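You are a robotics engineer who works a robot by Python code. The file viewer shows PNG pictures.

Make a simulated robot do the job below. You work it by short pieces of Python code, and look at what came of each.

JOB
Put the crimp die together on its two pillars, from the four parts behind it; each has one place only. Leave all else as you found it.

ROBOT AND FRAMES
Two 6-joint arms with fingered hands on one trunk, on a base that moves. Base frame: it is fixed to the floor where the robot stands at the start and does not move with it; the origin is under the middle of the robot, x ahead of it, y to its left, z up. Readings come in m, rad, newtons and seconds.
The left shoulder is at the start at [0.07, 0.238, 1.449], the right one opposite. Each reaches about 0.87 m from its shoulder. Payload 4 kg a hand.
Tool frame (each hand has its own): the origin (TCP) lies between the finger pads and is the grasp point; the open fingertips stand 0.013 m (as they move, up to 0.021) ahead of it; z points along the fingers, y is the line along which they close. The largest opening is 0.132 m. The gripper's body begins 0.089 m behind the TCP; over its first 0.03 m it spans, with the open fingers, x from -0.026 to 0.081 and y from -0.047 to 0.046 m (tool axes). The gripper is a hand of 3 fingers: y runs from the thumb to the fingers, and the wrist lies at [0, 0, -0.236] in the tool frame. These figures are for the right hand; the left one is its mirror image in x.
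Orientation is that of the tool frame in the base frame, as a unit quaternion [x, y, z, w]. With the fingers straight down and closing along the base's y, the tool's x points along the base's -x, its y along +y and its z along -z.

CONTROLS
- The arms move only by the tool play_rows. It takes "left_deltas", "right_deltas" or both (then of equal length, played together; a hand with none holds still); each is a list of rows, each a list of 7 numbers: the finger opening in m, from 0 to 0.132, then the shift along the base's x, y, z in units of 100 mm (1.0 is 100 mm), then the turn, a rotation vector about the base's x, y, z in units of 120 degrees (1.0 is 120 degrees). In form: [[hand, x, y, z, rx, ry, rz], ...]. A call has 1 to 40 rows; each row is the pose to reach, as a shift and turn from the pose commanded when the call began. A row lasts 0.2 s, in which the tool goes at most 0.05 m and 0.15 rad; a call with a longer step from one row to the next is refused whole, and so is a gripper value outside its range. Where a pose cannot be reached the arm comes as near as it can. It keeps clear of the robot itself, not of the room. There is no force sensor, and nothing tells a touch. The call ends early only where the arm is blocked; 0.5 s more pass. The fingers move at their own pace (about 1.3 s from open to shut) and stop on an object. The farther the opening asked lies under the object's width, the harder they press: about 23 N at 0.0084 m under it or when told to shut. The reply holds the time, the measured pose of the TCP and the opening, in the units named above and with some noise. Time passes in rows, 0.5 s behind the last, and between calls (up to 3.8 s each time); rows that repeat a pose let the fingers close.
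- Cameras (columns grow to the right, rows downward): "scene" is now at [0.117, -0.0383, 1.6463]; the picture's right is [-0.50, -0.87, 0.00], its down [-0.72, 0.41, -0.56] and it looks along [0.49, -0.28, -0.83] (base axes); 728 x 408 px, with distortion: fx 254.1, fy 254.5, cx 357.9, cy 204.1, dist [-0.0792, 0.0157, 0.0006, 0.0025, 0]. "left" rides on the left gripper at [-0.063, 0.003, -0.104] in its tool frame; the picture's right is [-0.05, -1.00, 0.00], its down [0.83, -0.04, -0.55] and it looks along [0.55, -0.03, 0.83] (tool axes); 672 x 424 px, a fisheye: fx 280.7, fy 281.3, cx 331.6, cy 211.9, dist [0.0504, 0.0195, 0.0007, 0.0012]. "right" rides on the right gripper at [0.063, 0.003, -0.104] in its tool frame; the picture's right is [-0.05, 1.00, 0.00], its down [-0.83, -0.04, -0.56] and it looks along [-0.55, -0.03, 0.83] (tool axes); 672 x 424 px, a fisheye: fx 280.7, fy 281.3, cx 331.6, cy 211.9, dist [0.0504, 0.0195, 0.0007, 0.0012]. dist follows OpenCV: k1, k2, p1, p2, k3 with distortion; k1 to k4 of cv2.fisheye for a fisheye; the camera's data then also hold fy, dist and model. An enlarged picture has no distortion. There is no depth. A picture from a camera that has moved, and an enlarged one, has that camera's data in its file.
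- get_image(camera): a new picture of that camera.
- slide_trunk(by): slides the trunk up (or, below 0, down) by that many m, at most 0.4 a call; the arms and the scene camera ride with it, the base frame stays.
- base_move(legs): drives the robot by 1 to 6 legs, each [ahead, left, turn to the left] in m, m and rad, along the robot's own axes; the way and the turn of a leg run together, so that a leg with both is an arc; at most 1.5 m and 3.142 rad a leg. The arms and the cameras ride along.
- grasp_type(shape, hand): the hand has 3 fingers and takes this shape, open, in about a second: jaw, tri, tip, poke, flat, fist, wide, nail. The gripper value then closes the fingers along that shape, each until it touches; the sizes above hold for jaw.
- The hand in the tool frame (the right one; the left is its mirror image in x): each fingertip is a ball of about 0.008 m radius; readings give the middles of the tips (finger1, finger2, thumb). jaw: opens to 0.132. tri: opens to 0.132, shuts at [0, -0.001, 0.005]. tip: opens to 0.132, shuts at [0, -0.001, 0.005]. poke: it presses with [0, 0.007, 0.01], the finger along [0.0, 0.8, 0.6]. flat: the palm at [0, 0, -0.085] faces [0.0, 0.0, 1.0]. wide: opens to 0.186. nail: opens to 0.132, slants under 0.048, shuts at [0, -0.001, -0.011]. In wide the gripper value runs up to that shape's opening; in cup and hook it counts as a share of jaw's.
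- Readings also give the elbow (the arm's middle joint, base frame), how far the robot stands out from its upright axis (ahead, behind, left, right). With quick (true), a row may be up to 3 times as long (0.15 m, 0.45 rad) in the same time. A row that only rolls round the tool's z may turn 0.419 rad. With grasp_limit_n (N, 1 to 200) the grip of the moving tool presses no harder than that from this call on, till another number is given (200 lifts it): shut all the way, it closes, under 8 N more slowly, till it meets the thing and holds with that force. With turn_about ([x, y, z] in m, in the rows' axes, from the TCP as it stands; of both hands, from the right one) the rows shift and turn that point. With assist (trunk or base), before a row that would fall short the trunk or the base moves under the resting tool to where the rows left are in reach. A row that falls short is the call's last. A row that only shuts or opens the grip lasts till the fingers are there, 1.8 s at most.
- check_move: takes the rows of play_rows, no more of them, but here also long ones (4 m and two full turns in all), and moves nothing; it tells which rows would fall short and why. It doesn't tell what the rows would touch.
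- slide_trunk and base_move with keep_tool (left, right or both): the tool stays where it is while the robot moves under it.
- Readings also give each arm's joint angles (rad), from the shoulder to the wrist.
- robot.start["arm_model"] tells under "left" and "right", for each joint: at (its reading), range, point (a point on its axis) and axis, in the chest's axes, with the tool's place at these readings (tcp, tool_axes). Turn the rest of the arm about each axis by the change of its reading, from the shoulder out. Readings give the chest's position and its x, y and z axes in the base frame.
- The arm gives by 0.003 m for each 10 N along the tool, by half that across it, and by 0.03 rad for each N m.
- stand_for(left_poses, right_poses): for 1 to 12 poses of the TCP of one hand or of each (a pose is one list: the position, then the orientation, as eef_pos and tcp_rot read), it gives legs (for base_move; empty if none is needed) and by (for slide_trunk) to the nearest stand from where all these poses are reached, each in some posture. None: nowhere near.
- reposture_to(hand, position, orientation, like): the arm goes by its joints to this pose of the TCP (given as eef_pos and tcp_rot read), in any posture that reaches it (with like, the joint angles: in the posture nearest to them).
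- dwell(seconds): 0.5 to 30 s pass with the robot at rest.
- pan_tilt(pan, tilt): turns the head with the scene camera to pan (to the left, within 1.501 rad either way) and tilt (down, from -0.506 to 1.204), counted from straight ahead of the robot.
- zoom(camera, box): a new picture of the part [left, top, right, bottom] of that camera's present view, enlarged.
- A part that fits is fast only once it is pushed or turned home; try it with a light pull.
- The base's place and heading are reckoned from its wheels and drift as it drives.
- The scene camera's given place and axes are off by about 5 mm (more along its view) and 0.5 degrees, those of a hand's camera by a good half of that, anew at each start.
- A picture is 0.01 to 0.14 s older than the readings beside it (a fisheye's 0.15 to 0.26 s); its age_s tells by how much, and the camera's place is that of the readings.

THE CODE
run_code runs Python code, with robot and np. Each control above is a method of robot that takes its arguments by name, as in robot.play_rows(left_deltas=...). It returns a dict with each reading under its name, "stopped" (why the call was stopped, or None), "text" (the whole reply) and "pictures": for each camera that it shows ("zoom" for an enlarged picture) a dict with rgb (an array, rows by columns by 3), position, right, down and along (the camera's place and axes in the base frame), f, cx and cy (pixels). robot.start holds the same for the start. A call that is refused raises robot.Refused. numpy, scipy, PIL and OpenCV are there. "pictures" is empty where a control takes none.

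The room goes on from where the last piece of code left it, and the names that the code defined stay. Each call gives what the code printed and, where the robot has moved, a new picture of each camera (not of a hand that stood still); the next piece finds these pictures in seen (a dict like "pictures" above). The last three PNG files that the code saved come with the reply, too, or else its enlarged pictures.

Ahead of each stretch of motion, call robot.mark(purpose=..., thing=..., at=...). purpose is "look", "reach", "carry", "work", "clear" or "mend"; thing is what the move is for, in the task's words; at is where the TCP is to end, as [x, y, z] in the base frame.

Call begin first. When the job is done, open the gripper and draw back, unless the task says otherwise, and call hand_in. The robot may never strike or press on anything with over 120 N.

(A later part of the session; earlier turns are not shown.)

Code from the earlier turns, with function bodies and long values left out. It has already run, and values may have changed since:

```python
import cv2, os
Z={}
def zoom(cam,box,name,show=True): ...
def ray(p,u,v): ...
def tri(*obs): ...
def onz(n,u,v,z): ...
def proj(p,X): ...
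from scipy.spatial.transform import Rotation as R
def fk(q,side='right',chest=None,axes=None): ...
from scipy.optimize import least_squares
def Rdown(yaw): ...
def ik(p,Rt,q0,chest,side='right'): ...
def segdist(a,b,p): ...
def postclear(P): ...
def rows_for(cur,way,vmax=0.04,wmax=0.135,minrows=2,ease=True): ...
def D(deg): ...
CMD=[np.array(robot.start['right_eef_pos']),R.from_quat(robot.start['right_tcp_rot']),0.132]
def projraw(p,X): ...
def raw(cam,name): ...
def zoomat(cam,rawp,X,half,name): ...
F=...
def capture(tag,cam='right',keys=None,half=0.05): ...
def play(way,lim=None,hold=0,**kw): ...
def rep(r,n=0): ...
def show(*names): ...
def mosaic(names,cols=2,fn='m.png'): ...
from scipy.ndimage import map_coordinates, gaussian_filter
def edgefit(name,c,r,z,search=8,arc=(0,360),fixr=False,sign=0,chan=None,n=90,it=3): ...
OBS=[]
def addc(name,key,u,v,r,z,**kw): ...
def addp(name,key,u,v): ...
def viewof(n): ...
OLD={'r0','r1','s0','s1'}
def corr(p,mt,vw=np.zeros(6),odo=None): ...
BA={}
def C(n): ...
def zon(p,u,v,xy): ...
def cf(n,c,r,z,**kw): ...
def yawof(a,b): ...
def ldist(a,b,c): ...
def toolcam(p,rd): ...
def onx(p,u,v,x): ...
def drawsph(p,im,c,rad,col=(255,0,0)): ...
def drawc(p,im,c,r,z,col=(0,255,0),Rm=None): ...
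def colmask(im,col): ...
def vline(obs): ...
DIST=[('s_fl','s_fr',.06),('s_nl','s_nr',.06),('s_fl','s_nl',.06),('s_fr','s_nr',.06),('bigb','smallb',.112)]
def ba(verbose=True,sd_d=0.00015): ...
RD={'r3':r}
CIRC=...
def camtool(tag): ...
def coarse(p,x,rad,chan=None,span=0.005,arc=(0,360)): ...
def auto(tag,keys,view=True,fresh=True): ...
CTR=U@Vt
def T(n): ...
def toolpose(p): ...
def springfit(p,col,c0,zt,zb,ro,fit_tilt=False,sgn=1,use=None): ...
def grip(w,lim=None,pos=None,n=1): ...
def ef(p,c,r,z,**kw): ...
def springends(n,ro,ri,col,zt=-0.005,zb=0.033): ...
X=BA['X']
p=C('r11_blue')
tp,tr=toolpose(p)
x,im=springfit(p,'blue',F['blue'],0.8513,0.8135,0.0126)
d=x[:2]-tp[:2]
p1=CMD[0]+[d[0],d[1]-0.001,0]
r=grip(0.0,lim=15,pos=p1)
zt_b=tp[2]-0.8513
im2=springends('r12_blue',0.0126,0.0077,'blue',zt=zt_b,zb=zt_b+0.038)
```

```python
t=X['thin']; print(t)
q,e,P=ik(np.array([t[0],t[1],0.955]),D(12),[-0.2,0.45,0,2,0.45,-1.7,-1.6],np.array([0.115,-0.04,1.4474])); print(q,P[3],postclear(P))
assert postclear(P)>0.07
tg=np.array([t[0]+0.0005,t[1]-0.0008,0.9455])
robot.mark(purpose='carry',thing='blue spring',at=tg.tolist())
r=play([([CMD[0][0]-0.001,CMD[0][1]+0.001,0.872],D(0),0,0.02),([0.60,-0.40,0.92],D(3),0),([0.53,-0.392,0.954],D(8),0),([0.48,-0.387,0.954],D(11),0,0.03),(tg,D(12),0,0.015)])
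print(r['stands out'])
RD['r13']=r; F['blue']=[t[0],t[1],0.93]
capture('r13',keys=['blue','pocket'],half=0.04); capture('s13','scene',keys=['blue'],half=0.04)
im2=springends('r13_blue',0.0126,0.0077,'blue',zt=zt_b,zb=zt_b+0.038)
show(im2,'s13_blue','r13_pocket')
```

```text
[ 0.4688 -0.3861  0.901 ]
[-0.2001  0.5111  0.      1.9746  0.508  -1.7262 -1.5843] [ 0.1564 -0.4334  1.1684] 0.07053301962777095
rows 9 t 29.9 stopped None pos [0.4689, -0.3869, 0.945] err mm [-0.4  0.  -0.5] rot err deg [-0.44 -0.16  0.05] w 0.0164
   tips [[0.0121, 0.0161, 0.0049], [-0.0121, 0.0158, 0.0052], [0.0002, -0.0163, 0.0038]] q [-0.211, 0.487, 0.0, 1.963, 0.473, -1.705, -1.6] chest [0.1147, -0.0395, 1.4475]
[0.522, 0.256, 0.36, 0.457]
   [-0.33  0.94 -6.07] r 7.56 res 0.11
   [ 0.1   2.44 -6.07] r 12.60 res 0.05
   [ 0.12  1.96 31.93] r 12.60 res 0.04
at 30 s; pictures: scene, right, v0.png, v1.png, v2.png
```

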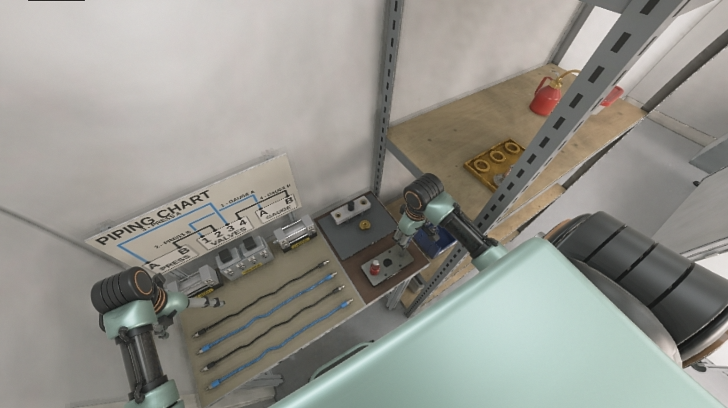

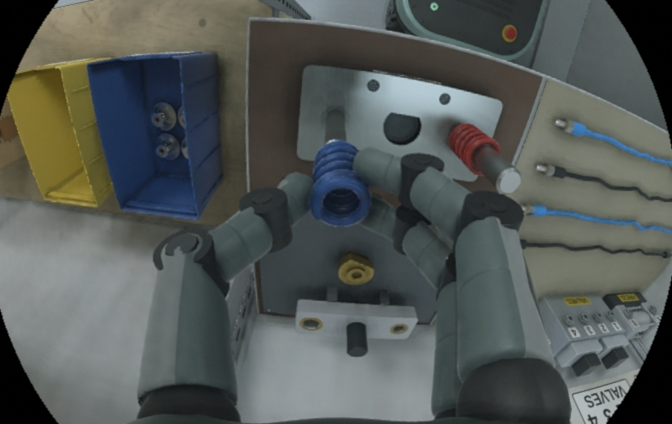

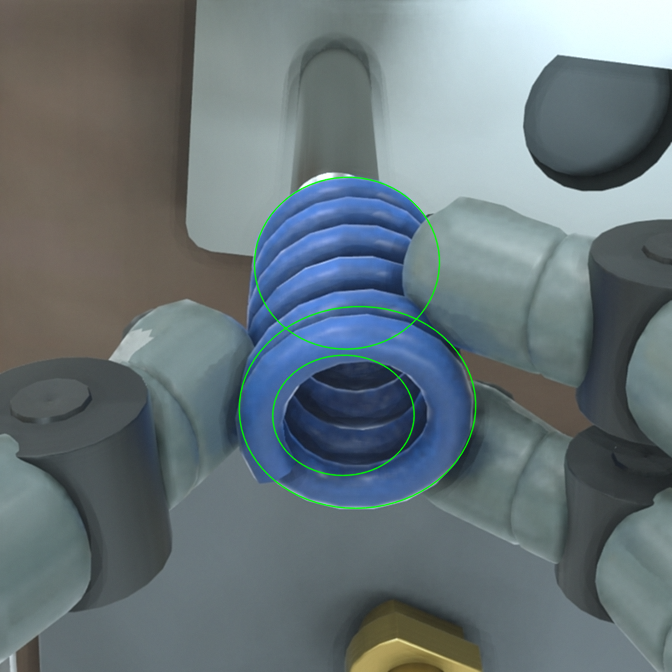

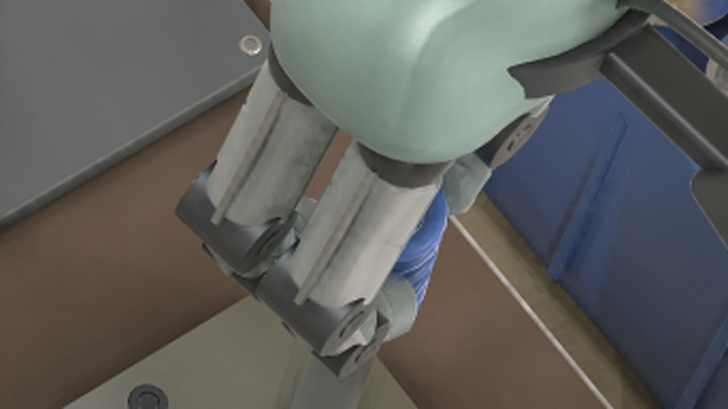

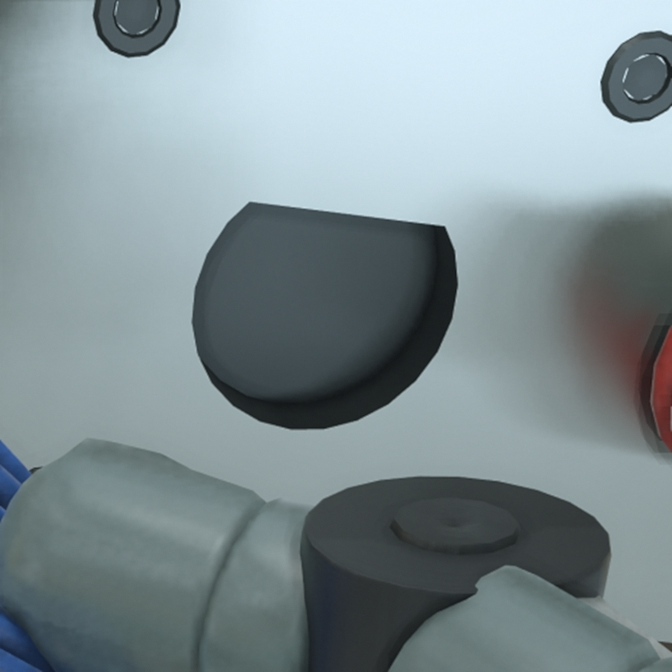

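```python
auto('r13',['s_nl','s_nr','thick','boss','bigb'],view=False)
addp('r13_pocket','fl_r',250,202);addp('r13_pocket','fl_l',444,226)
ba(False); X=BA['X']; print(BA['vw']['r13'])
p=C('r13_blue'); tp,tr=toolpose(p); print('tool',tp,np.degrees((tr*CMD[1].inv()).as_rotvec()))
im2=springends('r13_blue',0.0126,0.0077,'blue',zt=zt_b,zb=zt_b+0.038)
drawc(p,im2,X['thin'],0.007,0.8248,(0,255,255));drawc(p,im2,X['thin'],0.007,X['thin'][2]-0.002,(0,255,255))
print('pillar top in tool frame',tr.inv().apply(X['thin']-tp)*1e3)
show(im2)
```

```text
s_nl d mm [-2.24 -2.23] r 4.95 res 0.02 True
s_nr d mm [-2.3  -2.11] r 4.92 res 0.02 True
thick d mm [-2.14 -2.12] r 7.47 res 0.00 True
boss d mm [-2.27 -2.16] r 10.46 res 0.00 True
bigb d mm [-2.49 -2.17] r 14.67 res 0.10 True
mount mm [-1.79  2.31  2.37] +- [0.44 1.69 2.46] deg [ 0.01 -0.08 -0.35] +- [0.07 0.08 0.1 ] odo [ 0.0017 -0.0014 -0.0021]
rms 0.39 []
[ 0.0015  0.001  -0.0002  0.0025 -0.0011  0.0007]
tool [ 0.4695 -0.3869  0.9459] [-0.2525 -0.1881  0.0142]
   [-0.52  2.66 -6.07] r 6.56 res 0.10
   [-0.41  2.14 -6.07] r 12.60 res 0.06
   [-0.33  1.66 31.93] r 12.60 res 0.04
pillar top in tool frame [ 0.7836  0.415  44.7459]
at 30 s; pictures: v0.png
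```

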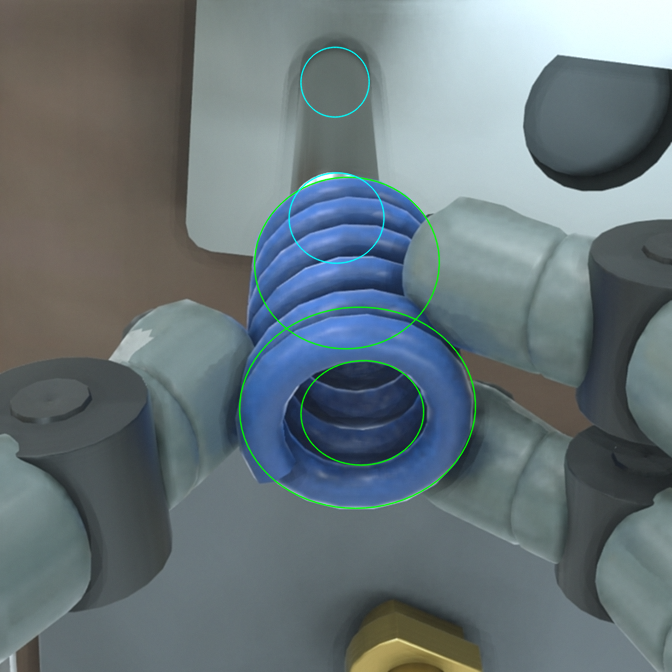

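```python
p1=CMD[0]+[-0.0005,-0.0015,0]
robot.mark(purpose='carry',thing='blue spring',at=[0.4688,-0.388,0.860])
r=play([(p1+[0,0,-0.004],D(12),0,0.005),(p1+[0,0,-0.028],D(12),0,0.008)])
RD['r14']=r; F['blue']=[t[0],t[1],0.905]
capture('r14',keys=['blue'],half=0.04)
im2=springends('r14_blue',0.0126,0.0077,'blue',zt=zt_b,zb=zt_b+0.038)
show(im2)
```

```text
rows 5 t 31.4 stopped None pos [0.4678, -0.3887, 0.9179] err mm [-1.  -0.3  0.4] rot err deg [-0.44 -0.16  0.05] w 0.0168
   tips [[0.0121, 0.0161, 0.0049], [-0.0121, 0.0158, 0.0052], [0.0002, -0.0167, 0.0043]] q [-0.213, 0.445, 0.0, 1.888, 0.429, -1.642, -1.648] chest [0.1148, -0.0395, 1.4475]
   [ 0.27  1.53 -6.07] r 7.34 res 0.09
   [-0.43  1.83 -6.07] r 12.60 res 0.06
   [-0.46  1.58 31.93] r 12.60 res 0.03
at 31 s; pictures: scene, right, v0.png
```

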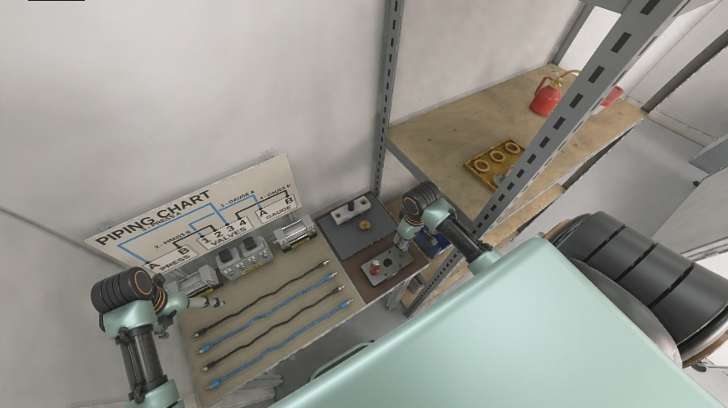

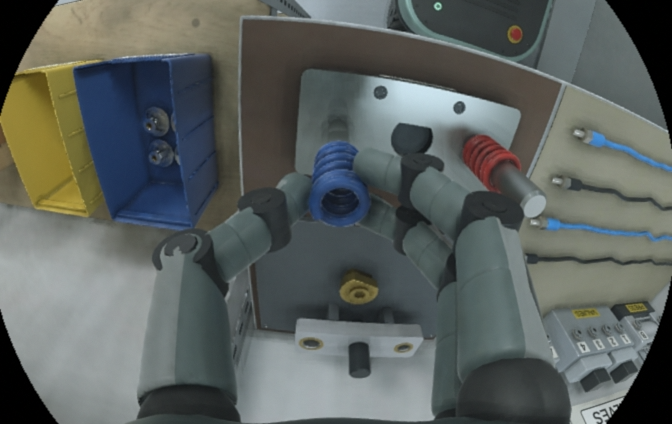

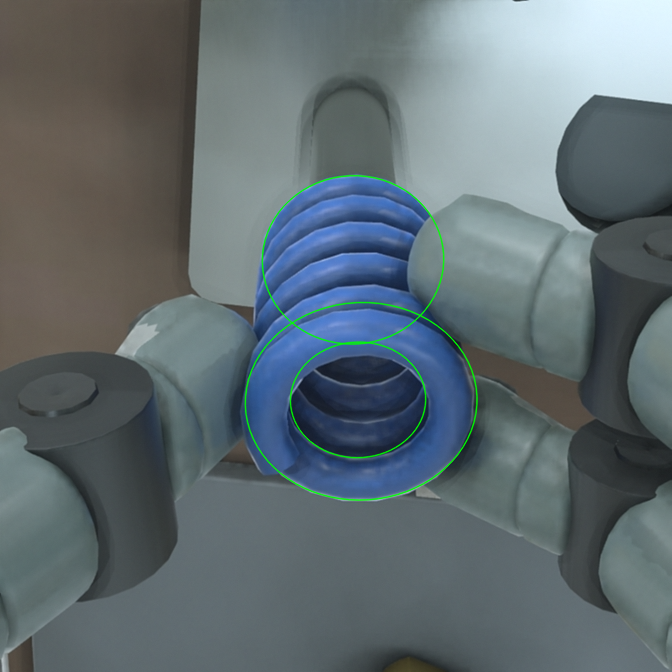

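```python
p2=CMD[0].copy()
r=play([([p2[0],p2[1],0.872],D(12),0,0.016),([p2[0],p2[1],0.860],D(12),0,0.008)])
RD['r15']=r; F['blue']=[t[0],t[1],0.848]
capture('r15',keys=['blue'],half=0.04)
im2=springends('r15_blue',0.0126,0.0077,'blue',zt=zt_b,zb=zt_b+0.038)
auto('r15',['s_nl','s_nr','thin','boss','bigb','smallb'],view=False)
import inspect
src=None
ba(False); X=BA['X']; print(BA['vw']['r15'])
p=C('r15_blue'); tp,tr=toolpose(p); print('tool',tp,np.degrees((tr*CMD[1].inv()).as_rotvec()))
show(im2)
```

```text
rows 6 t 33.0 stopped None pos [0.4694, -0.3887, 0.86] err mm [ 0.6 -0.3  0. ] rot err deg [-0.44 -0.16  0.06] w 0.0174
   tips [[0.0121, 0.0161, 0.0049], [-0.0121, 0.0158, 0.0052], [0.0002, -0.0167, 0.0043]] q [-0.195, 0.36, 0.0, 1.698, 0.347, -1.492, -1.737] chest [0.1147, -0.0391, 1.4475]
   [-0.87  1.94 -6.07] r 8.20 res 0.11
   [-0.88  1.45 -6.07] r 12.60 res 0.11
   [-0.74  1.75 31.93] r 12.60 res 0.04
s_nl d mm [-1.57  0.48] r 4.96 res 0.05 True
s_nr d mm [-1.68  0.97] r 4.90 res 0.03 True
thin d mm [-2.39  0.94] r 4.89 res 0.00 True
boss d mm [-3.86  0.41] r 10.34 res 0.03 True
bigb d mm [-5.89  0.66] r 14.77 res 0.08 True
smallb d mm [-5.29 -0.69] r 11.84 res 0.01 True
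mount mm [-1.93  2.19  2.37] +- [0.44 1.68 2.46] deg [ 0.01 -0.1  -0.3 ] +- [0.07 0.08 0.1 ] odo [ 0.0016 -0.0011 -0.0026]
rms 0.38 []
[ 0.0008 -0.0008  0.0009 -0.0006 -0.0023  0.0004]
tool [ 0.4694 -0.3884  0.8612] [-0.3426 -0.2025  0.0007]
at 33 s; pictures: scene, right, v0.png
```

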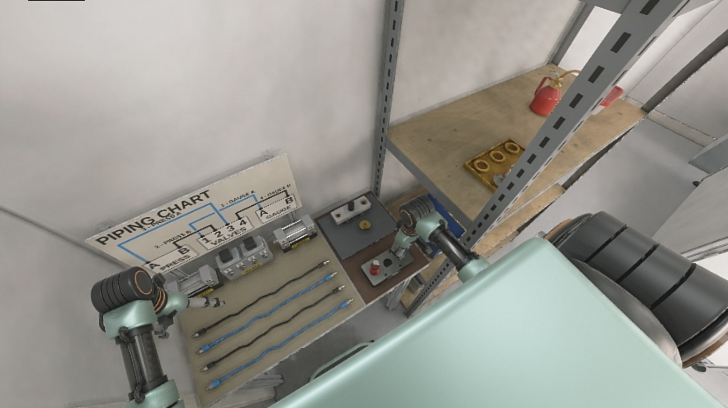

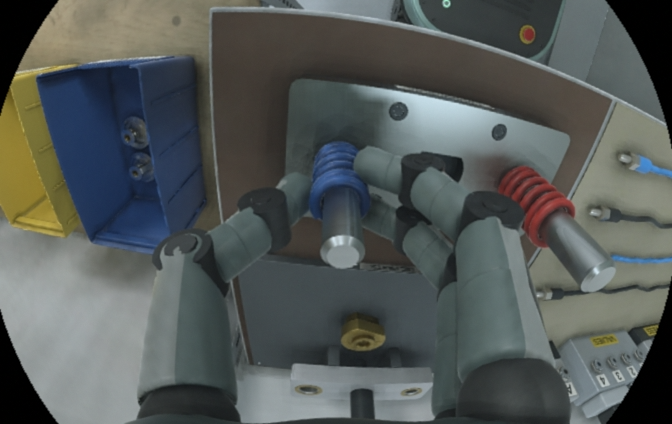

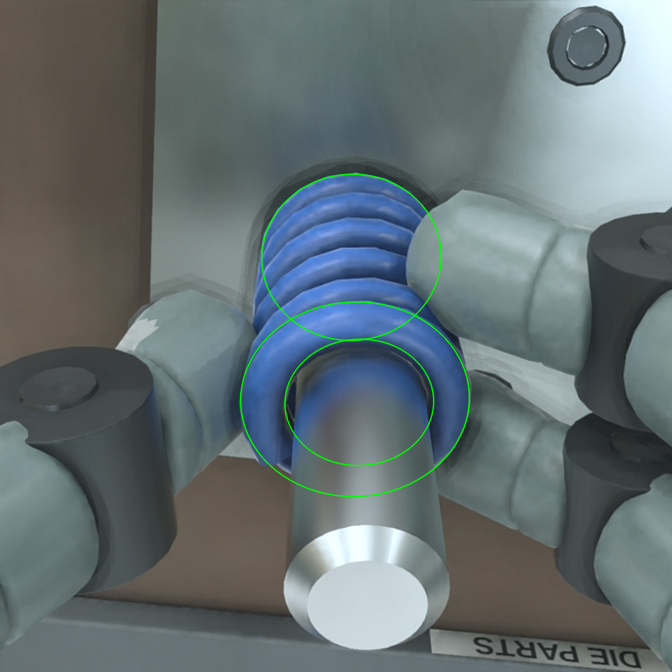

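```python
def ba(verbose=True,sd_d=0.00015):
    keys=sorted(k for k in set(o[1] for o in OBS) if len(set(viewof(o[0]) for o in OBS if o[1]==k))>1); ob=[o for o in OBS if o[1] in keys]
    views=sorted(set(viewof(o[0]) for o in ob))
    X0=np.array([BA['X'][k] if k in BA['X'] else tri(*[(o[0],o[2],o[3]) for o in ob if o[1]==k])[0] for k in keys])
    sig=np.r_[[.003]*3,[.005]*3,[.005]*3,[.009]*3,[.002,.002,.003],np.tile([.0009]*3+[.002]*3,len(views))]; n0=len(sig)
    byn={}
    for o in ob: byn.setdefault(o[0],[]).append(o)
    ob=[o for n in byn for o in byn[n]]
    pre=[(n,viewof(n),views.index(viewof(n)),[keys.index(o[1]) for o in l],np.array([o[2:] for o in l]),np.array([(0.7 if o[1][:2] in('s_','th','bi','sm','bo') and n[0]=='r' else 1.5)*max(1,Z[n]['f']/2000) for o in l])[:,None]) for n,l in byn.items()]
    Rs={}
    for n in byn:
        U,_,Vt=np.linalg.svd(np.stack([Z[n]['right'],Z[n]['down'],Z[n]['along']],1)); Rs[n]=U@Vt
    def f(x):
        X=x[n0:].reshape(-1,3); res=[]; vv=x[15:n0].reshape(-1,6); Rv=R.from_rotvec(vv[:,3:]).as_matrix(); Rm=R.from_rotvec(np.array([x[3:6],x[9:12],[0,0,x[14]]])).as_matrix()
        for n,vw,i,ki,uv,w in pre:
            j=0 if vw[0]=='r' else 1; p=Z[n]; pos=p['position']+Rs[n]@x[6*j:6*j+3]+vv[i,:3]; Rc=Rv[i]@Rs[n]@Rm[j]
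            if vw in OLD: pos=Rm[2]@pos+np.r_[x[12:14],0]; Rc=Rm[2]@Rc
            c=(X[ki]-pos)@Rc
            res.append(((c[:,:2]/c[:,2:]*p['f']+[p['cx'],p['cy']]-uv)/w).ravel())
        dd=[(np.linalg.norm(X[keys.index(a)]-X[keys.index(b)])-d)/sd_d for a,b,d in DIST]
        return np.r_[np.concatenate(res),dd,x[:n0]/sig]
    x0=np.r_[BA['mt'],BA['ms'],BA['odo'],np.concatenate([BA['vw'].get(v,np.zeros(6)) for v in views]),X0.ravel()]
    s=least_squares(f,x0,x_scale=1e-3,loss='soft_l1',f_scale=2); x=s.x
    cov=np.linalg.inv(s.jac.T@s.jac); sd=np.sqrt(np.diag(cov))
    BA.update(mt=x[:6],ms=x[6:12],odo=x[12:15],vw={v:x[15+6*i:21+6*i] for i,v in enumerate(views)},X={k:x[n0+3*i:n0+3*i+3] for i,k in enumerate(keys)})
    print('mount(tool) mm',(CTR@x[:3]*1e3).round(2),'deg',np.degrees(x[3:6]).round(2),'+-',np.degrees(sd[3:6]).round(2))
    rr=s.fun[:2*len(ob)].reshape(-1,2); print('rms',np.sqrt((rr**2).mean()).round(2),[(ob[i][:2],rr[i].round(1)) for i in range(len(ob)) if np.abs(rr[i]).max()>2.5])
    if verbose:
        for v in views: print(' ',v,(BA['vw'][v][:3]*1e3).round(2),np.degrees(BA['vw'][v][3:]).round(2))
        for i,k in enumerate(keys): print(' ',k,BA['X'][k])
ba(); X=BA['X']
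b=X['boss']
robot.mark(purpose='clear',thing='blue spring',at=[0.469,-0.388,0.93])
r=grip(0.050)
robot.mark(purpose='reach',thing='brass die insert',at=[b[0],b[1],0.872])
r=play([([CMD[0][0],CMD[0][1],0.928],D(12),0.05,0.03),([0.495,-0.38,0.94],D(17),0.05),([0.60,-0.345,0.915],D(36),0.05),([b[0],b[1],0.872],D(40),0.05,0.03)])
RD['r16']=r; F['ins']=[b[0],b[1],0.83]
capture('r16',keys=['ins'],half=0.035); capture('s16','scene',keys=['pocket','ins'],half=0.06)
show('r16_ins','s16_pocket')
```

```text
mount(tool) mm [-2.99 -1.83  0.62] deg [ 0.01 -0.13 -0.25] +- [0.07 0.1  0.14]
rms 0.33 []
  r0 [-1.13  0.2  -0.36] [0.01 0.04 0.01]
  r1 [ 1.24 -0.4  -0.49] [ 0.04 -0.02  0.01]
  r10 [-0.41 -0.29 -0.16] [ 0.1   0.28 -0.24]
  r11 [ 0.02 -0.42 -0.17] [ 0.   -0.06  0.01]
  r13 [ 1.32  1.69 -0.24] [ 0.05 -0.05  0.04]
  r15 [ 0.89 -0.78  0.86] [-0.04 -0.13  0.04]
  r2 [-1.26 -0.18 -0.15] [ 0.02 -0.06  0.02]
  r4 [-0.32  0.27  0.21] [-0.25  0.21 -0.02]
  r7 [-0.63  0.41  0.92] [-0.01 -0.04  0.11]
  r9 [ 0.23 -0.09 -0.3 ] [ 0.04 -0.04 -0.02]
  s0 [ 0.18 -0.04  0.05] [-0.01 -0.    0.02]
  bigb [ 0.7082 -0.3759  0.8532]
  boss [ 0.6295 -0.3359  0.8369]
  fl_l [ 0.4546 -0.3189  0.8249]
  fl_r [ 0.4557 -0.343   0.825 ]
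  if_l [ 0.6207 -0.3185  0.8323]
  if_r [ 0.6117 -0.3447  0.8322]
  m_fr [ 0.7489 -0.4361  0.811 ]
  m_nl [ 0.5626 -0.2081  0.811 ]
  m_nr [ 0.573  -0.444   0.8108]
  s_fl [ 0.4945 -0.2992  0.8253]
  s_fr [ 0.4972 -0.3591  0.8252]
  s_nl [ 0.4346 -0.3018  0.8253]
  s_nr [ 0.4373 -0.3618  0.8251]
  smallb [ 0.7033 -0.264   0.8535]
  thick [ 0.4635 -0.2747  0.9071]
  thin [ 0.4684 -0.3865  0.901 ]
rows 1 t 34.4 stopped None pos [0.4695, -0.3892, 0.8604] err mm [ 0.7 -0.8  0.4] rot err deg [-0.44 -0.16  0.05] w 0.0496
   tips [[0.0121, 0.0336, 0.0054], [-0.0116, 0.0337, 0.0046], [0.0, -0.0345, 0.0039]] q [-0.195, 0.361, 0.0, 1.7, 0.347, -1.492, -1.735] chest [0.1148, -0.0393, 1.4475]
rows 9 t 36.8 stopped None pos [0.6304, -0.3353, 0.8761] err mm [0.9 0.6 4.1] rot err deg [-0.14 -0.29 -0.23] w 0.0498
   tips [[0.0121, 0.0336, 0.0054], [-0.0116, 0.0337, 0.0046], [0.0, -0.0345, 0.0039]] q [0.326, 0.124, 0.0, 1.196, 0.119, -1.517, -2.311] chest [0.116, -0.0415, 1.4483]
at 37 s; pictures: scene, right, v0.png, v1.png
```

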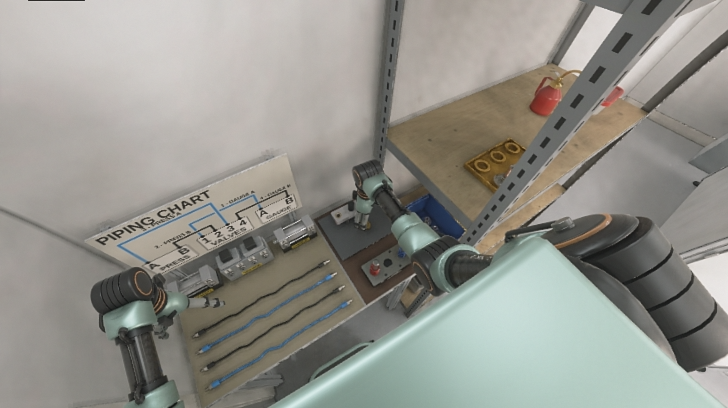

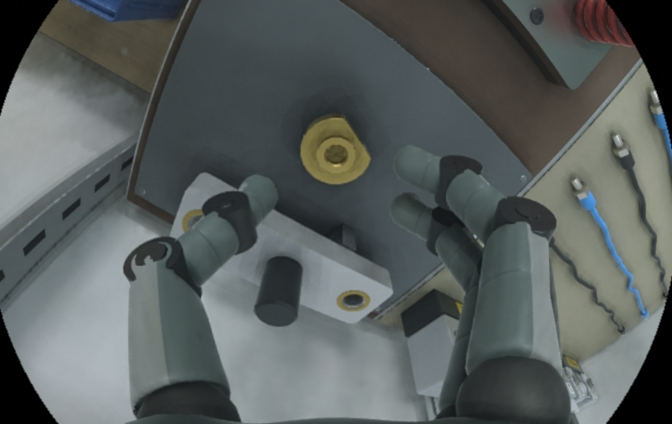

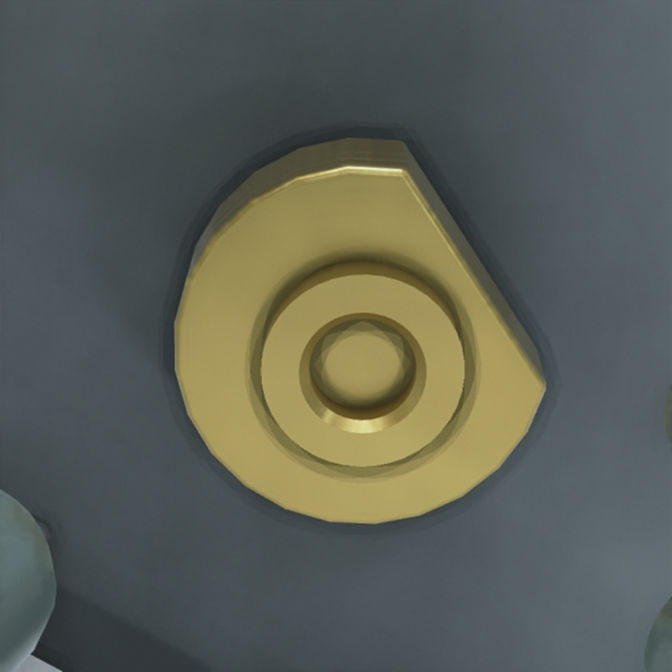

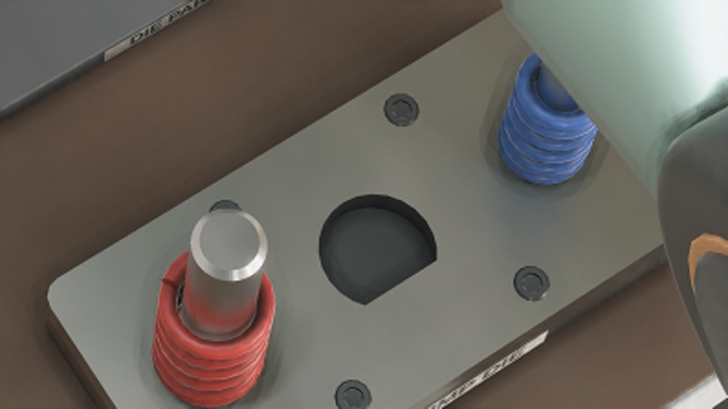

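```python
auto('r16',['boss','smallb','m_nl','m_fr','s_fl'])
addp('r16_ins','if_r',405,170);addp('r16_ins','if_l',546,385)
ba(False); X=BA['X']; print(BA['vw']['r16'])
p=C('r16_ins'); tp,tr=toolpose(p); print('tool',tp,np.degrees((tr*CMD[1].inv()).as_rotvec()))
print('boss',X['boss'],'corners',X['if_l'],X['if_r'],'yaw',yawof(X['if_r'],X['if_l']))
print('boss in tool frame',tr.inv().apply(X['boss']-tp)*1e3)
im=Z['r16_ins']['rgb'].copy()
c,rr,e=ef(p,X['boss'],0.0198,X['if_l'][2],arc=(-140,100),search=8); drawc(p,im,c,rr,c[2])
print(zon(p,402,140,X['if_r']))
show(im)
```

```text
boss d mm [1.47 1.97] r 10.62 res 0.02 True
smallb d mm [2.34 2.89] r 12.43 res 0.07 False
m_nl d mm [0.82 2.97] r 2.94 res 0.03 True
m_fr d mm [2.99 0.71] r 2.97 res 0.03 True
s_fl d mm [0.39 1.95] r 5.00 res 0.04 True
mount(tool) mm [-2.62 -1.8   0.62] deg [ 0.01 -0.09 -0.24] +- [0.07 0.1  0.14]
rms 0.37 []
[-0.0003 -0.001  -0.0012 -0.0001  0.0025 -0.0001]
tool [ 0.6312 -0.3349  0.8755] [ 0.0023 -0.3212 -0.2338]
boss [ 0.6294 -0.3355  0.8371] corners [ 0.6203 -0.318   0.8326] [ 0.6115 -0.3441  0.8326] yaw -18.597792035543176
boss in tool frame [ 1.9791  0.7777 38.3696]
   [ 629.44 -335.65  832.6 ] r 19.77 res 0.06
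[ 0.6114 -0.3441  0.8215]
at 37 s; pictures: auto.png, v0.png
```

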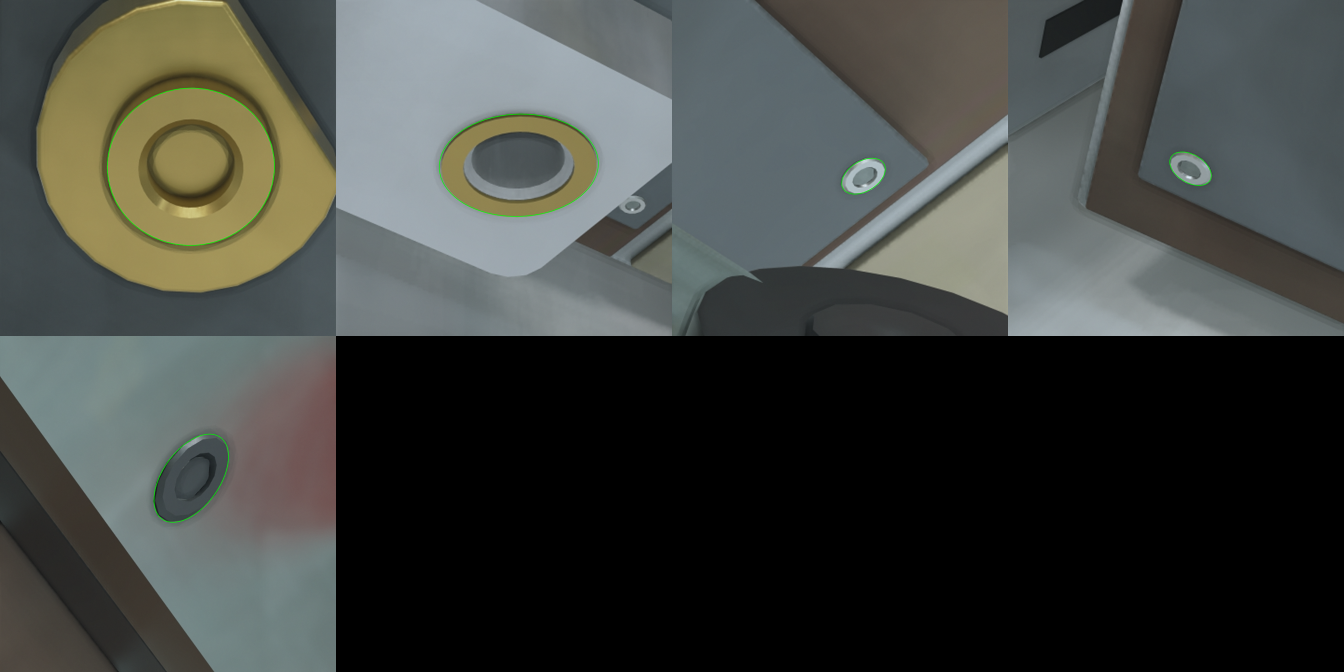

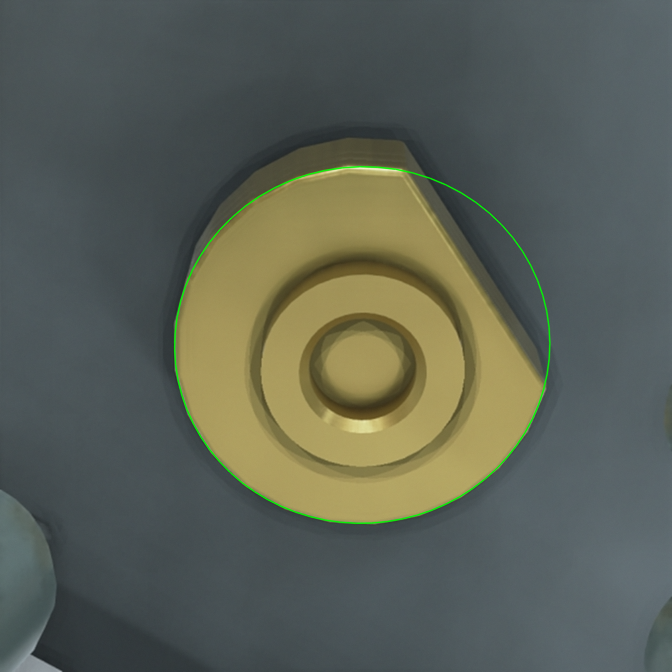

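```python
p1=np.array([0.6281,-0.3369,0.8315])
robot.mark(purpose='reach',thing='brass die insert',at=[0.6297,-0.336,0.833])
r=play([(p1+[0,0,0.012],D(40.4),0.05,0.014),(p1,D(40.4),0.05,0.008)])
RD['r17']=r
capture('r17',keys=['ins'],half=0.035)
auto('r17',['boss','smallb','m_nl','m_fr'])
ba(False); X=BA['X']; print(BA['vw']['r17'])
p=C('r17_ins'); tp,tr=toolpose(p); print('tool',tp,np.degrees((tr*CMD[1].inv()).as_rotvec()))
print('boss in tool frame',tr.inv().apply(X['boss']-tp)*1e3)
im=Z['r17_ins']['rgb'].copy()
for c in r['right_fingertips']: drawsph(T('r17_ins'),im,np.array(c),0.008)
show(im)
```

```text
rows 5 t 38.3 stopped None pos [0.6287, -0.3369, 0.8329] err mm [0.6 0.  1.4] rot err deg [-0.03 -0.25 -0.05] w 0.0498
   tips [[0.0121, 0.0336, 0.0054], [-0.0116, 0.0337, 0.0046], [0.0, -0.0345, 0.0039]] q [0.358, 0.115, 0.0, 1.011, 0.112, -1.367, -2.337] chest [0.1162, -0.0415, 1.4483]
boss d mm [0.43 1.  ] r 10.50 res 0.01 True
smallb d mm [0.76 1.22] r 12.05 res 0.02 True
m_nl d mm [-3.37  4.36] r 3.18 res 0.06 True
m_fr d mm [0.4  0.86] r 2.98 res 0.04 True
mount(tool) mm [-2.72 -1.52  0.74] deg [ 0.01 -0.16 -0.28] +- [0.06 0.1  0.14]
rms 0.67 [(('r15_fsmallb', 'smallb'), array([-2.8, -0.6])), (('r17_fsmallb', 'smallb'), array([5. , 0.3])), (('r17_fm_nl', 'm_nl'), array([-1.6,  2.5]))]
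[-0.0008  0.0003 -0.0033 -0.0002 -0.0151 -0.0073]
tool [ 0.6297 -0.3356  0.8295] [ 0.0839 -1.0762 -0.5949]
boss in tool frame [-0.0768  0.0697 -7.2834]
at 38 s; pictures: scene, right, auto.png, v0.png
```

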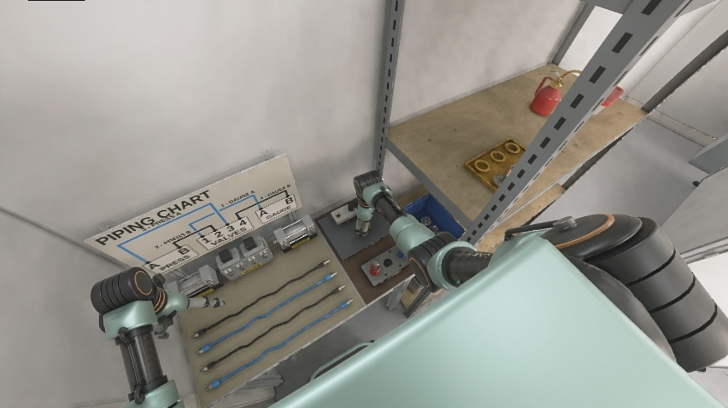

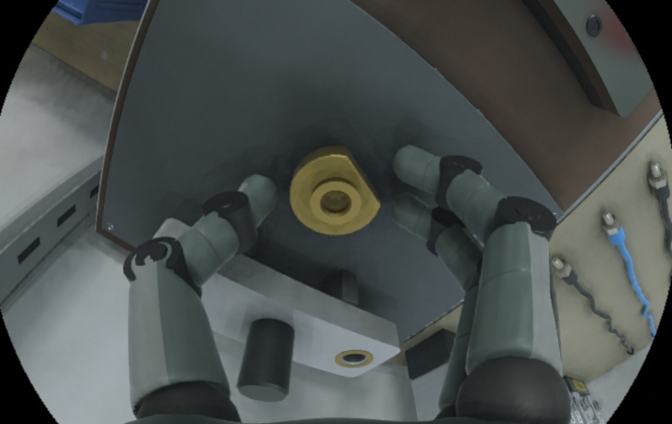

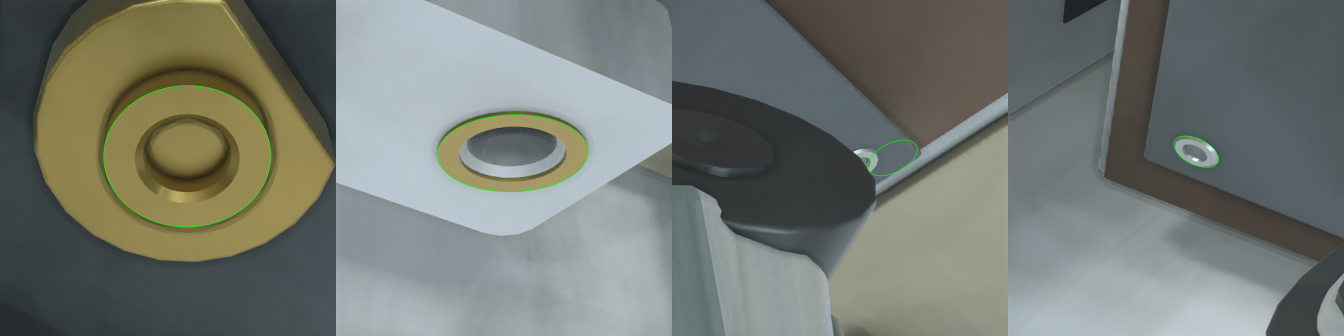

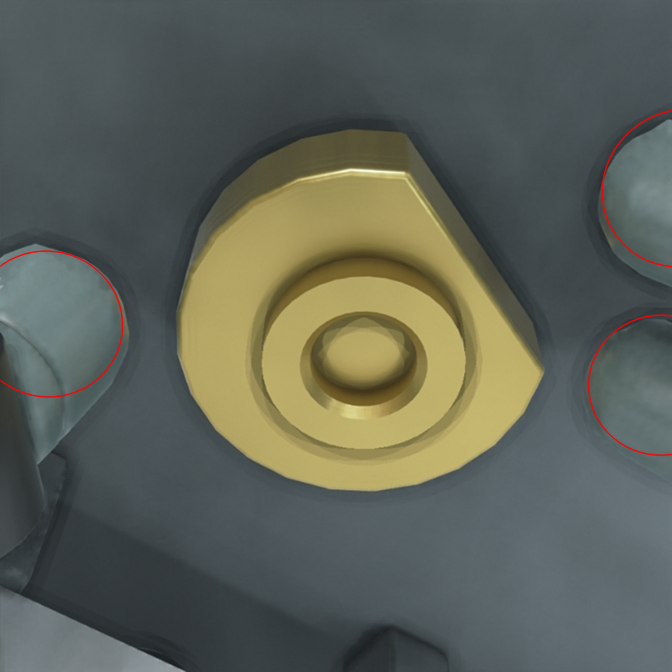

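```python
OBS[:]=[o for o in OBS if not(viewof(o[0])=='r17' and o[1]=='m_nl')]
addp('r17_ins','if_r',408,173);addp('r17_ins','if_l',544,371)
CIRC['m_fl']=(0.003,{})
BA['vw'].pop('r17'); auto('r17',['s_fl'],view=False)
ba(False); X=BA['X']; print(BA['vw']['r17'])
p=C('r17_ins'); tp,tr=toolpose(p); print('tool',tp,np.degrees((tr*CMD[1].inv()).as_rotvec()))
bt=tr.inv().apply(X['boss']-tp); print('boss in tool frame',bt*1e3,'collar top z',tr.inv().apply(X['if_l']-tp)[2]*1e3)
for n in('r16_ins','r17_ins'):
    ef(C(n),X['boss'],0.0105,X['boss'][2],search=6); ef(C(n),X['boss'],0.0198,X['if_l'][2],arc=(-140,100),search=6)
```

```text
s_fl d mm [0.51 1.12] r 5.02 res 0.07 True
mount(tool) mm [-2.45 -1.75  0.62] deg [ 0.02 -0.08 -0.24] +- [0.06 0.1  0.13]
rms 0.38 []
[-0.0002 -0.0007 -0.     -0.0007  0.0005  0.0006]
tool [ 0.6283 -0.3362  0.832 ] [ 0.0587 -0.1811 -0.1449]
boss in tool frame [-1.2715  0.0151 -5.1194] collar top z -0.7109563565726646
   [ 629.28 -335.42  837.08] r 10.48 res 0.00
   [ 629.3  -335.45  832.66] r 19.77 res 0.05
   [ 629.29 -335.34  837.08] r 10.50 res 0.00
   [ 629.27 -335.34  832.66] r 19.83 res 0.04
at 38 s; pictures: 219_zoom.png
```

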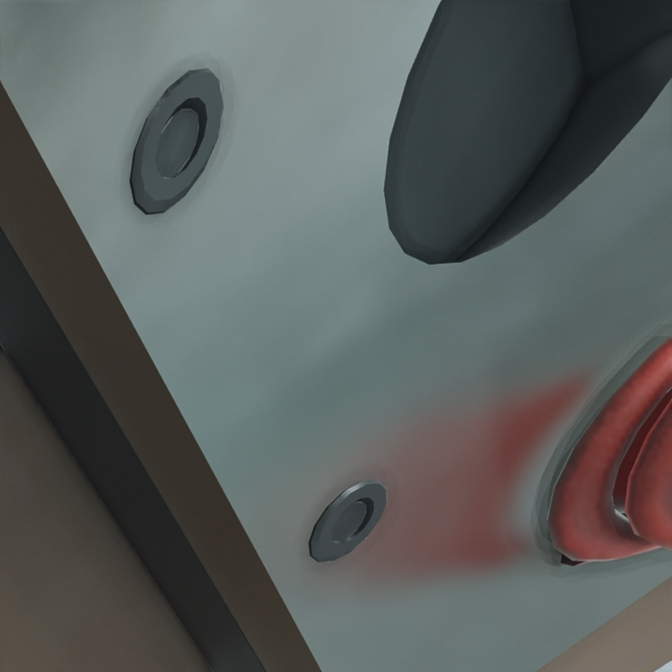

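```python
r=grip(0.0,lim=20,pos=CMD[0]+[0.0008,0.0006,0.0006]); RD['r18']=r
capture('r18',keys=['ins'],half=0.035)
def inspose(n,x0=None,fix=None,verbose=True):
    """6-DOF pose of the insert (origin: boss top centre) in the tool frame from its edges"""
    p=T(n); im=p['rgb'].astype(float); ims=gaussian_filter(im,(1,1,0))
    x=np.array(x0,float)
    def model(x):
        Rm=(R.from_rotvec([x[3],x[4],0])*R.from_euler('z',x[5])).as_matrix(); out=[]
        def arc(r,z,a0,a1,n): t=np.radians(np.linspace(a0,a1,n)); return np.c_[r*np.cos(t),r*np.sin(t),np.full(n,z)]
        yaw=np.degrees(x[5])
        out.append(arc(0.0105,0,0,355,72)); out.append(arc(RB_IN,0,0,355,60))
        out.append(arc(RC,HC,110-yaw,250-yaw,50))
        s=np.linspace(-0.011,0.011,30); out.append(np.c_[np.full(30,DF),s,np.full(30,HC)])
        return [o@Rm.T+x[:3] for o in out]
    for search in(12,6,3,3):
        E=[];N=[]
        for P in model(x):
            a=proj(p,P); tg=np.gradient(a,axis=0); nn=np.c_[tg[:,1],-tg[:,0]]; nn/=np.linalg.norm(nn,axis=1)[:,None]
            s=np.arange(-search,search+.01,0.25); xy=a[:,None]+s[None,:,None]*nn[:,None]
            prof=np.stack([map_coordinates(ims[...,j],[xy[...,1],xy[...,0]],order=1,mode='nearest') for j in range(3)],-1)
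            g=gaussian_filter(np.linalg.norm(np.gradient(prof,axis=1),axis=2),(0,2)); j=g.argmax(1); E.append(xy[np.arange(len(a)),j]);N.append(nn)
        E=np.vstack(E);N=np.vstack(N)
        f=lambda y:np.r_[np.sum((proj(p,np.vstack(model(y)))-E)*N,1),(y[3:5]-np.array(x0)[3:5])/0.1]
        so=least_squares(f,x,loss='cauchy',f_scale=0.5,x_scale=[1e-3]*3+[1e-2]*3); x=so.x
    o=p['rgb'].copy()
    for P in model(x): cv2.polylines(o,[np.int32(proj(p,P)*16)],False,(0,255,0),1,cv2.LINE_AA,4)
    if verbose: print(n,'pos mm',(x[:3]*1e3).round(2),'tilt/yaw deg',np.degrees(x[3:]).round(2),'med res px',np.median(np.abs(so.fun)).round(2))
    return x,o
c,RB_IN,e=ef(C('r17_ins'),X['boss'],0.0065,X['boss'][2],search=5)
RC=0.0198;HC=0.0045;DF=0.0140
x17,o1=inspose('r17_ins',[-0.0013,0,-0.0051,0,0,np.radians(59)])
x18,o2=inspose('r18_ins',np.r_[0,0.0003,-0.0045,x17[3:]])
mosaic([o1,o2])
```

```text
rows 2 t 39.7 stopped None pos [0.6291, -0.3356, 0.8326] err mm [0.2 0.7 0.5] rot err deg [-0.03 -0.25 -0.05] w 0.0335
   tips [[0.0119, 0.0196, 0.0046], [-0.0122, 0.0269, 0.0053], [0.0003, -0.0272, 0.0038]] q [0.36, 0.112, 0.0, 1.012, 0.108, -1.37, -2.335] chest [0.1162, -0.0416, 1.4483]
   [ 629.31 -335.32  837.08] r 6.59 res 0.00
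r17_ins pos mm [-1.35  0.01 -5.03] tilt/yaw deg [-0.09 -0.05 58.72] med res px 0.02
r18_ins pos mm [ 0.39  0.14 -3.56] tilt/yaw deg [-0.12 -0.02 59.2 ] med res px 0.04
at 40 s; pictures: scene, right, m.png
```

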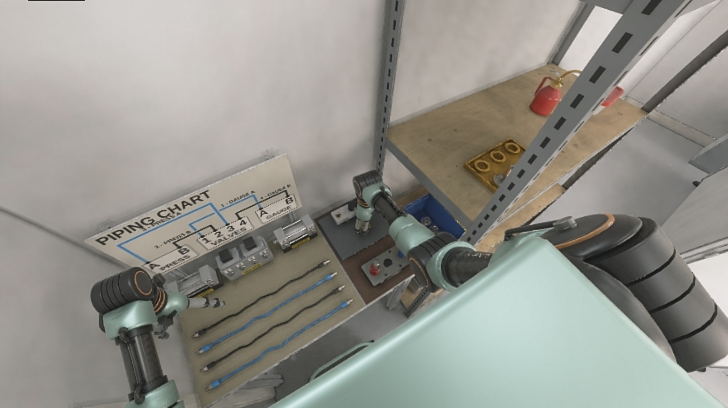

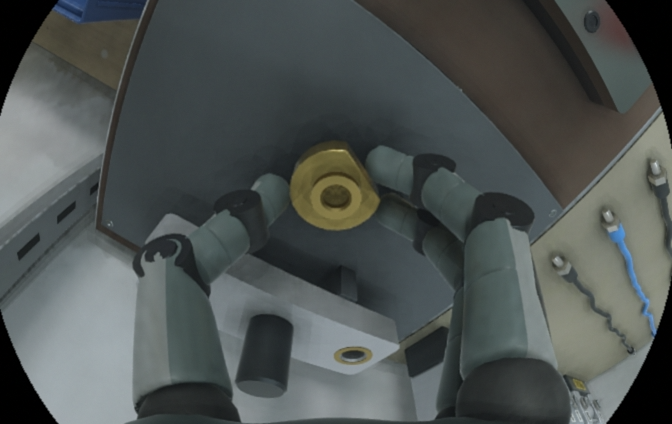

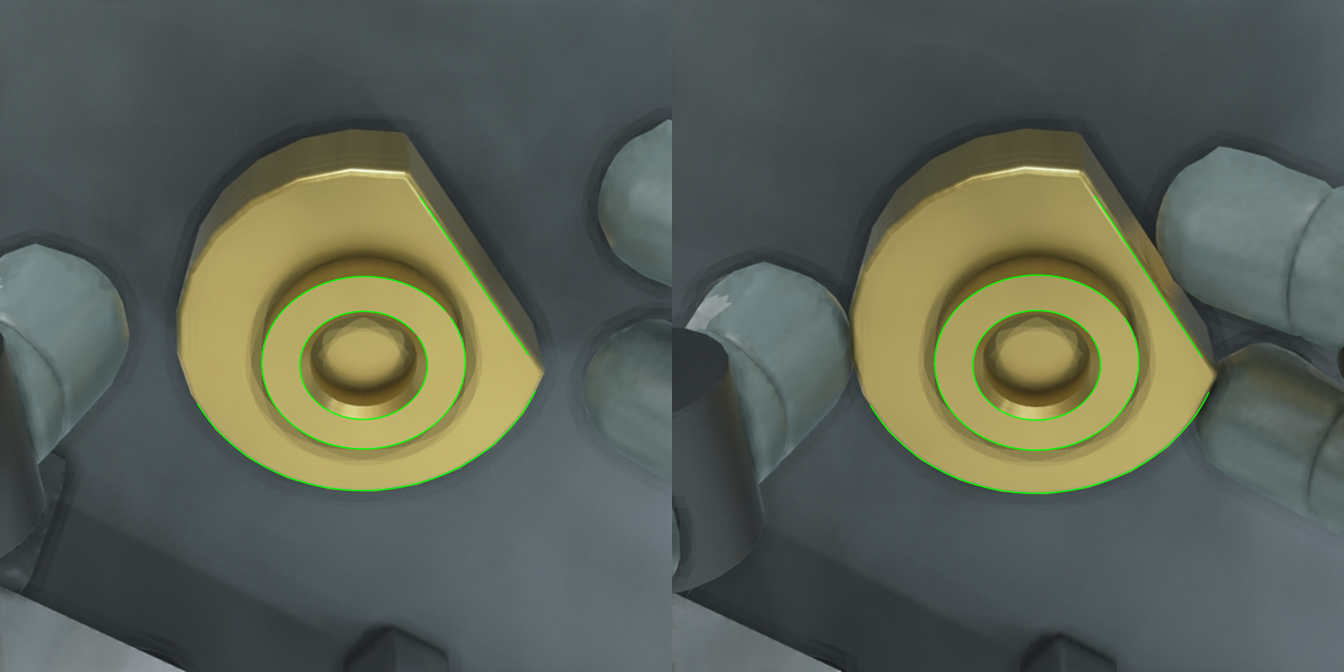

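```python
pc=(X['s_fl']+X['s_fr']+X['s_nl']+X['s_nr'])/4
ydie=np.mean([yawof(X['thin'],X['thick']),yawof(X['s_fr'],X['s_fl']),yawof(X['s_nr'],X['s_nl'])]); print(pc,ydie,yawof(X['fl_r'],X['fl_l']))
psi=ydie+59.2
tg=np.array([pc[0]+0.0002,pc[1]+0.0005,0.8540])
way=[([CMD[0][0]-0.001,CMD[0][1],0.858],D(40.4),0,0.018),([0.595,-0.335,0.905],D(46),0),([0.52,-0.332,0.943],D(57),0),([tg[0]+0.008,tg[1],0.943],D(psi),0,0.03),([tg[0],tg[1],0.932],D(psi),0,0.014),([tg[0],tg[1],0.875],D(psi),0,0.024),(tg,D(psi),0,0.014)]
print(robot.check_move(right_deltas=rows_for(CMD,way))['text'])
robot.mark(purpose='carry',thing='brass die insert',at=[pc[0],pc[1],0.838])
r=play(way); RD['r19']=r; F['ins']=[pc[0],pc[1],0.845]
capture('r19',keys=['ins'],half=0.035); capture('s19','scene',keys=['pocket'],half=0.04)
x19,o2=inspose('r19_ins',x18)
show(o2,'s19_pocket')
```

```text
[ 0.4657 -0.33    0.8253] 2.5477367033934644 2.57241743999329
every row is in reach
right fingertips at the last pose, as now bent (base frame): [[0.444, -0.332, 0.85], [0.449, -0.307, 0.85], [0.491, -0.344, 0.851]]
rows 13 t 42.6 stopped None pos [0.4657, -0.3293, 0.8543] err mm [-0.2  0.2  0.3] rot err deg [ 0.27 -0.24 -0.15] w 0.0
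   tips [[0.0122, 0.0018, 0.0043], [-0.0114, 0.002, 0.0025], [0.0002, -0.002, 0.0017]] q [-0.206, 0.176, 0.0, 1.74, 0.176, -1.525, -2.618] chest [0.1164, -0.0389, 1.4484]
r19_ins pos mm [ 0.18  0.1  -2.54] tilt/yaw deg [-0.33 -3.25 61.02] med res px 2.05
at 43 s; pictures: scene, right, v0.png, v1.png
```

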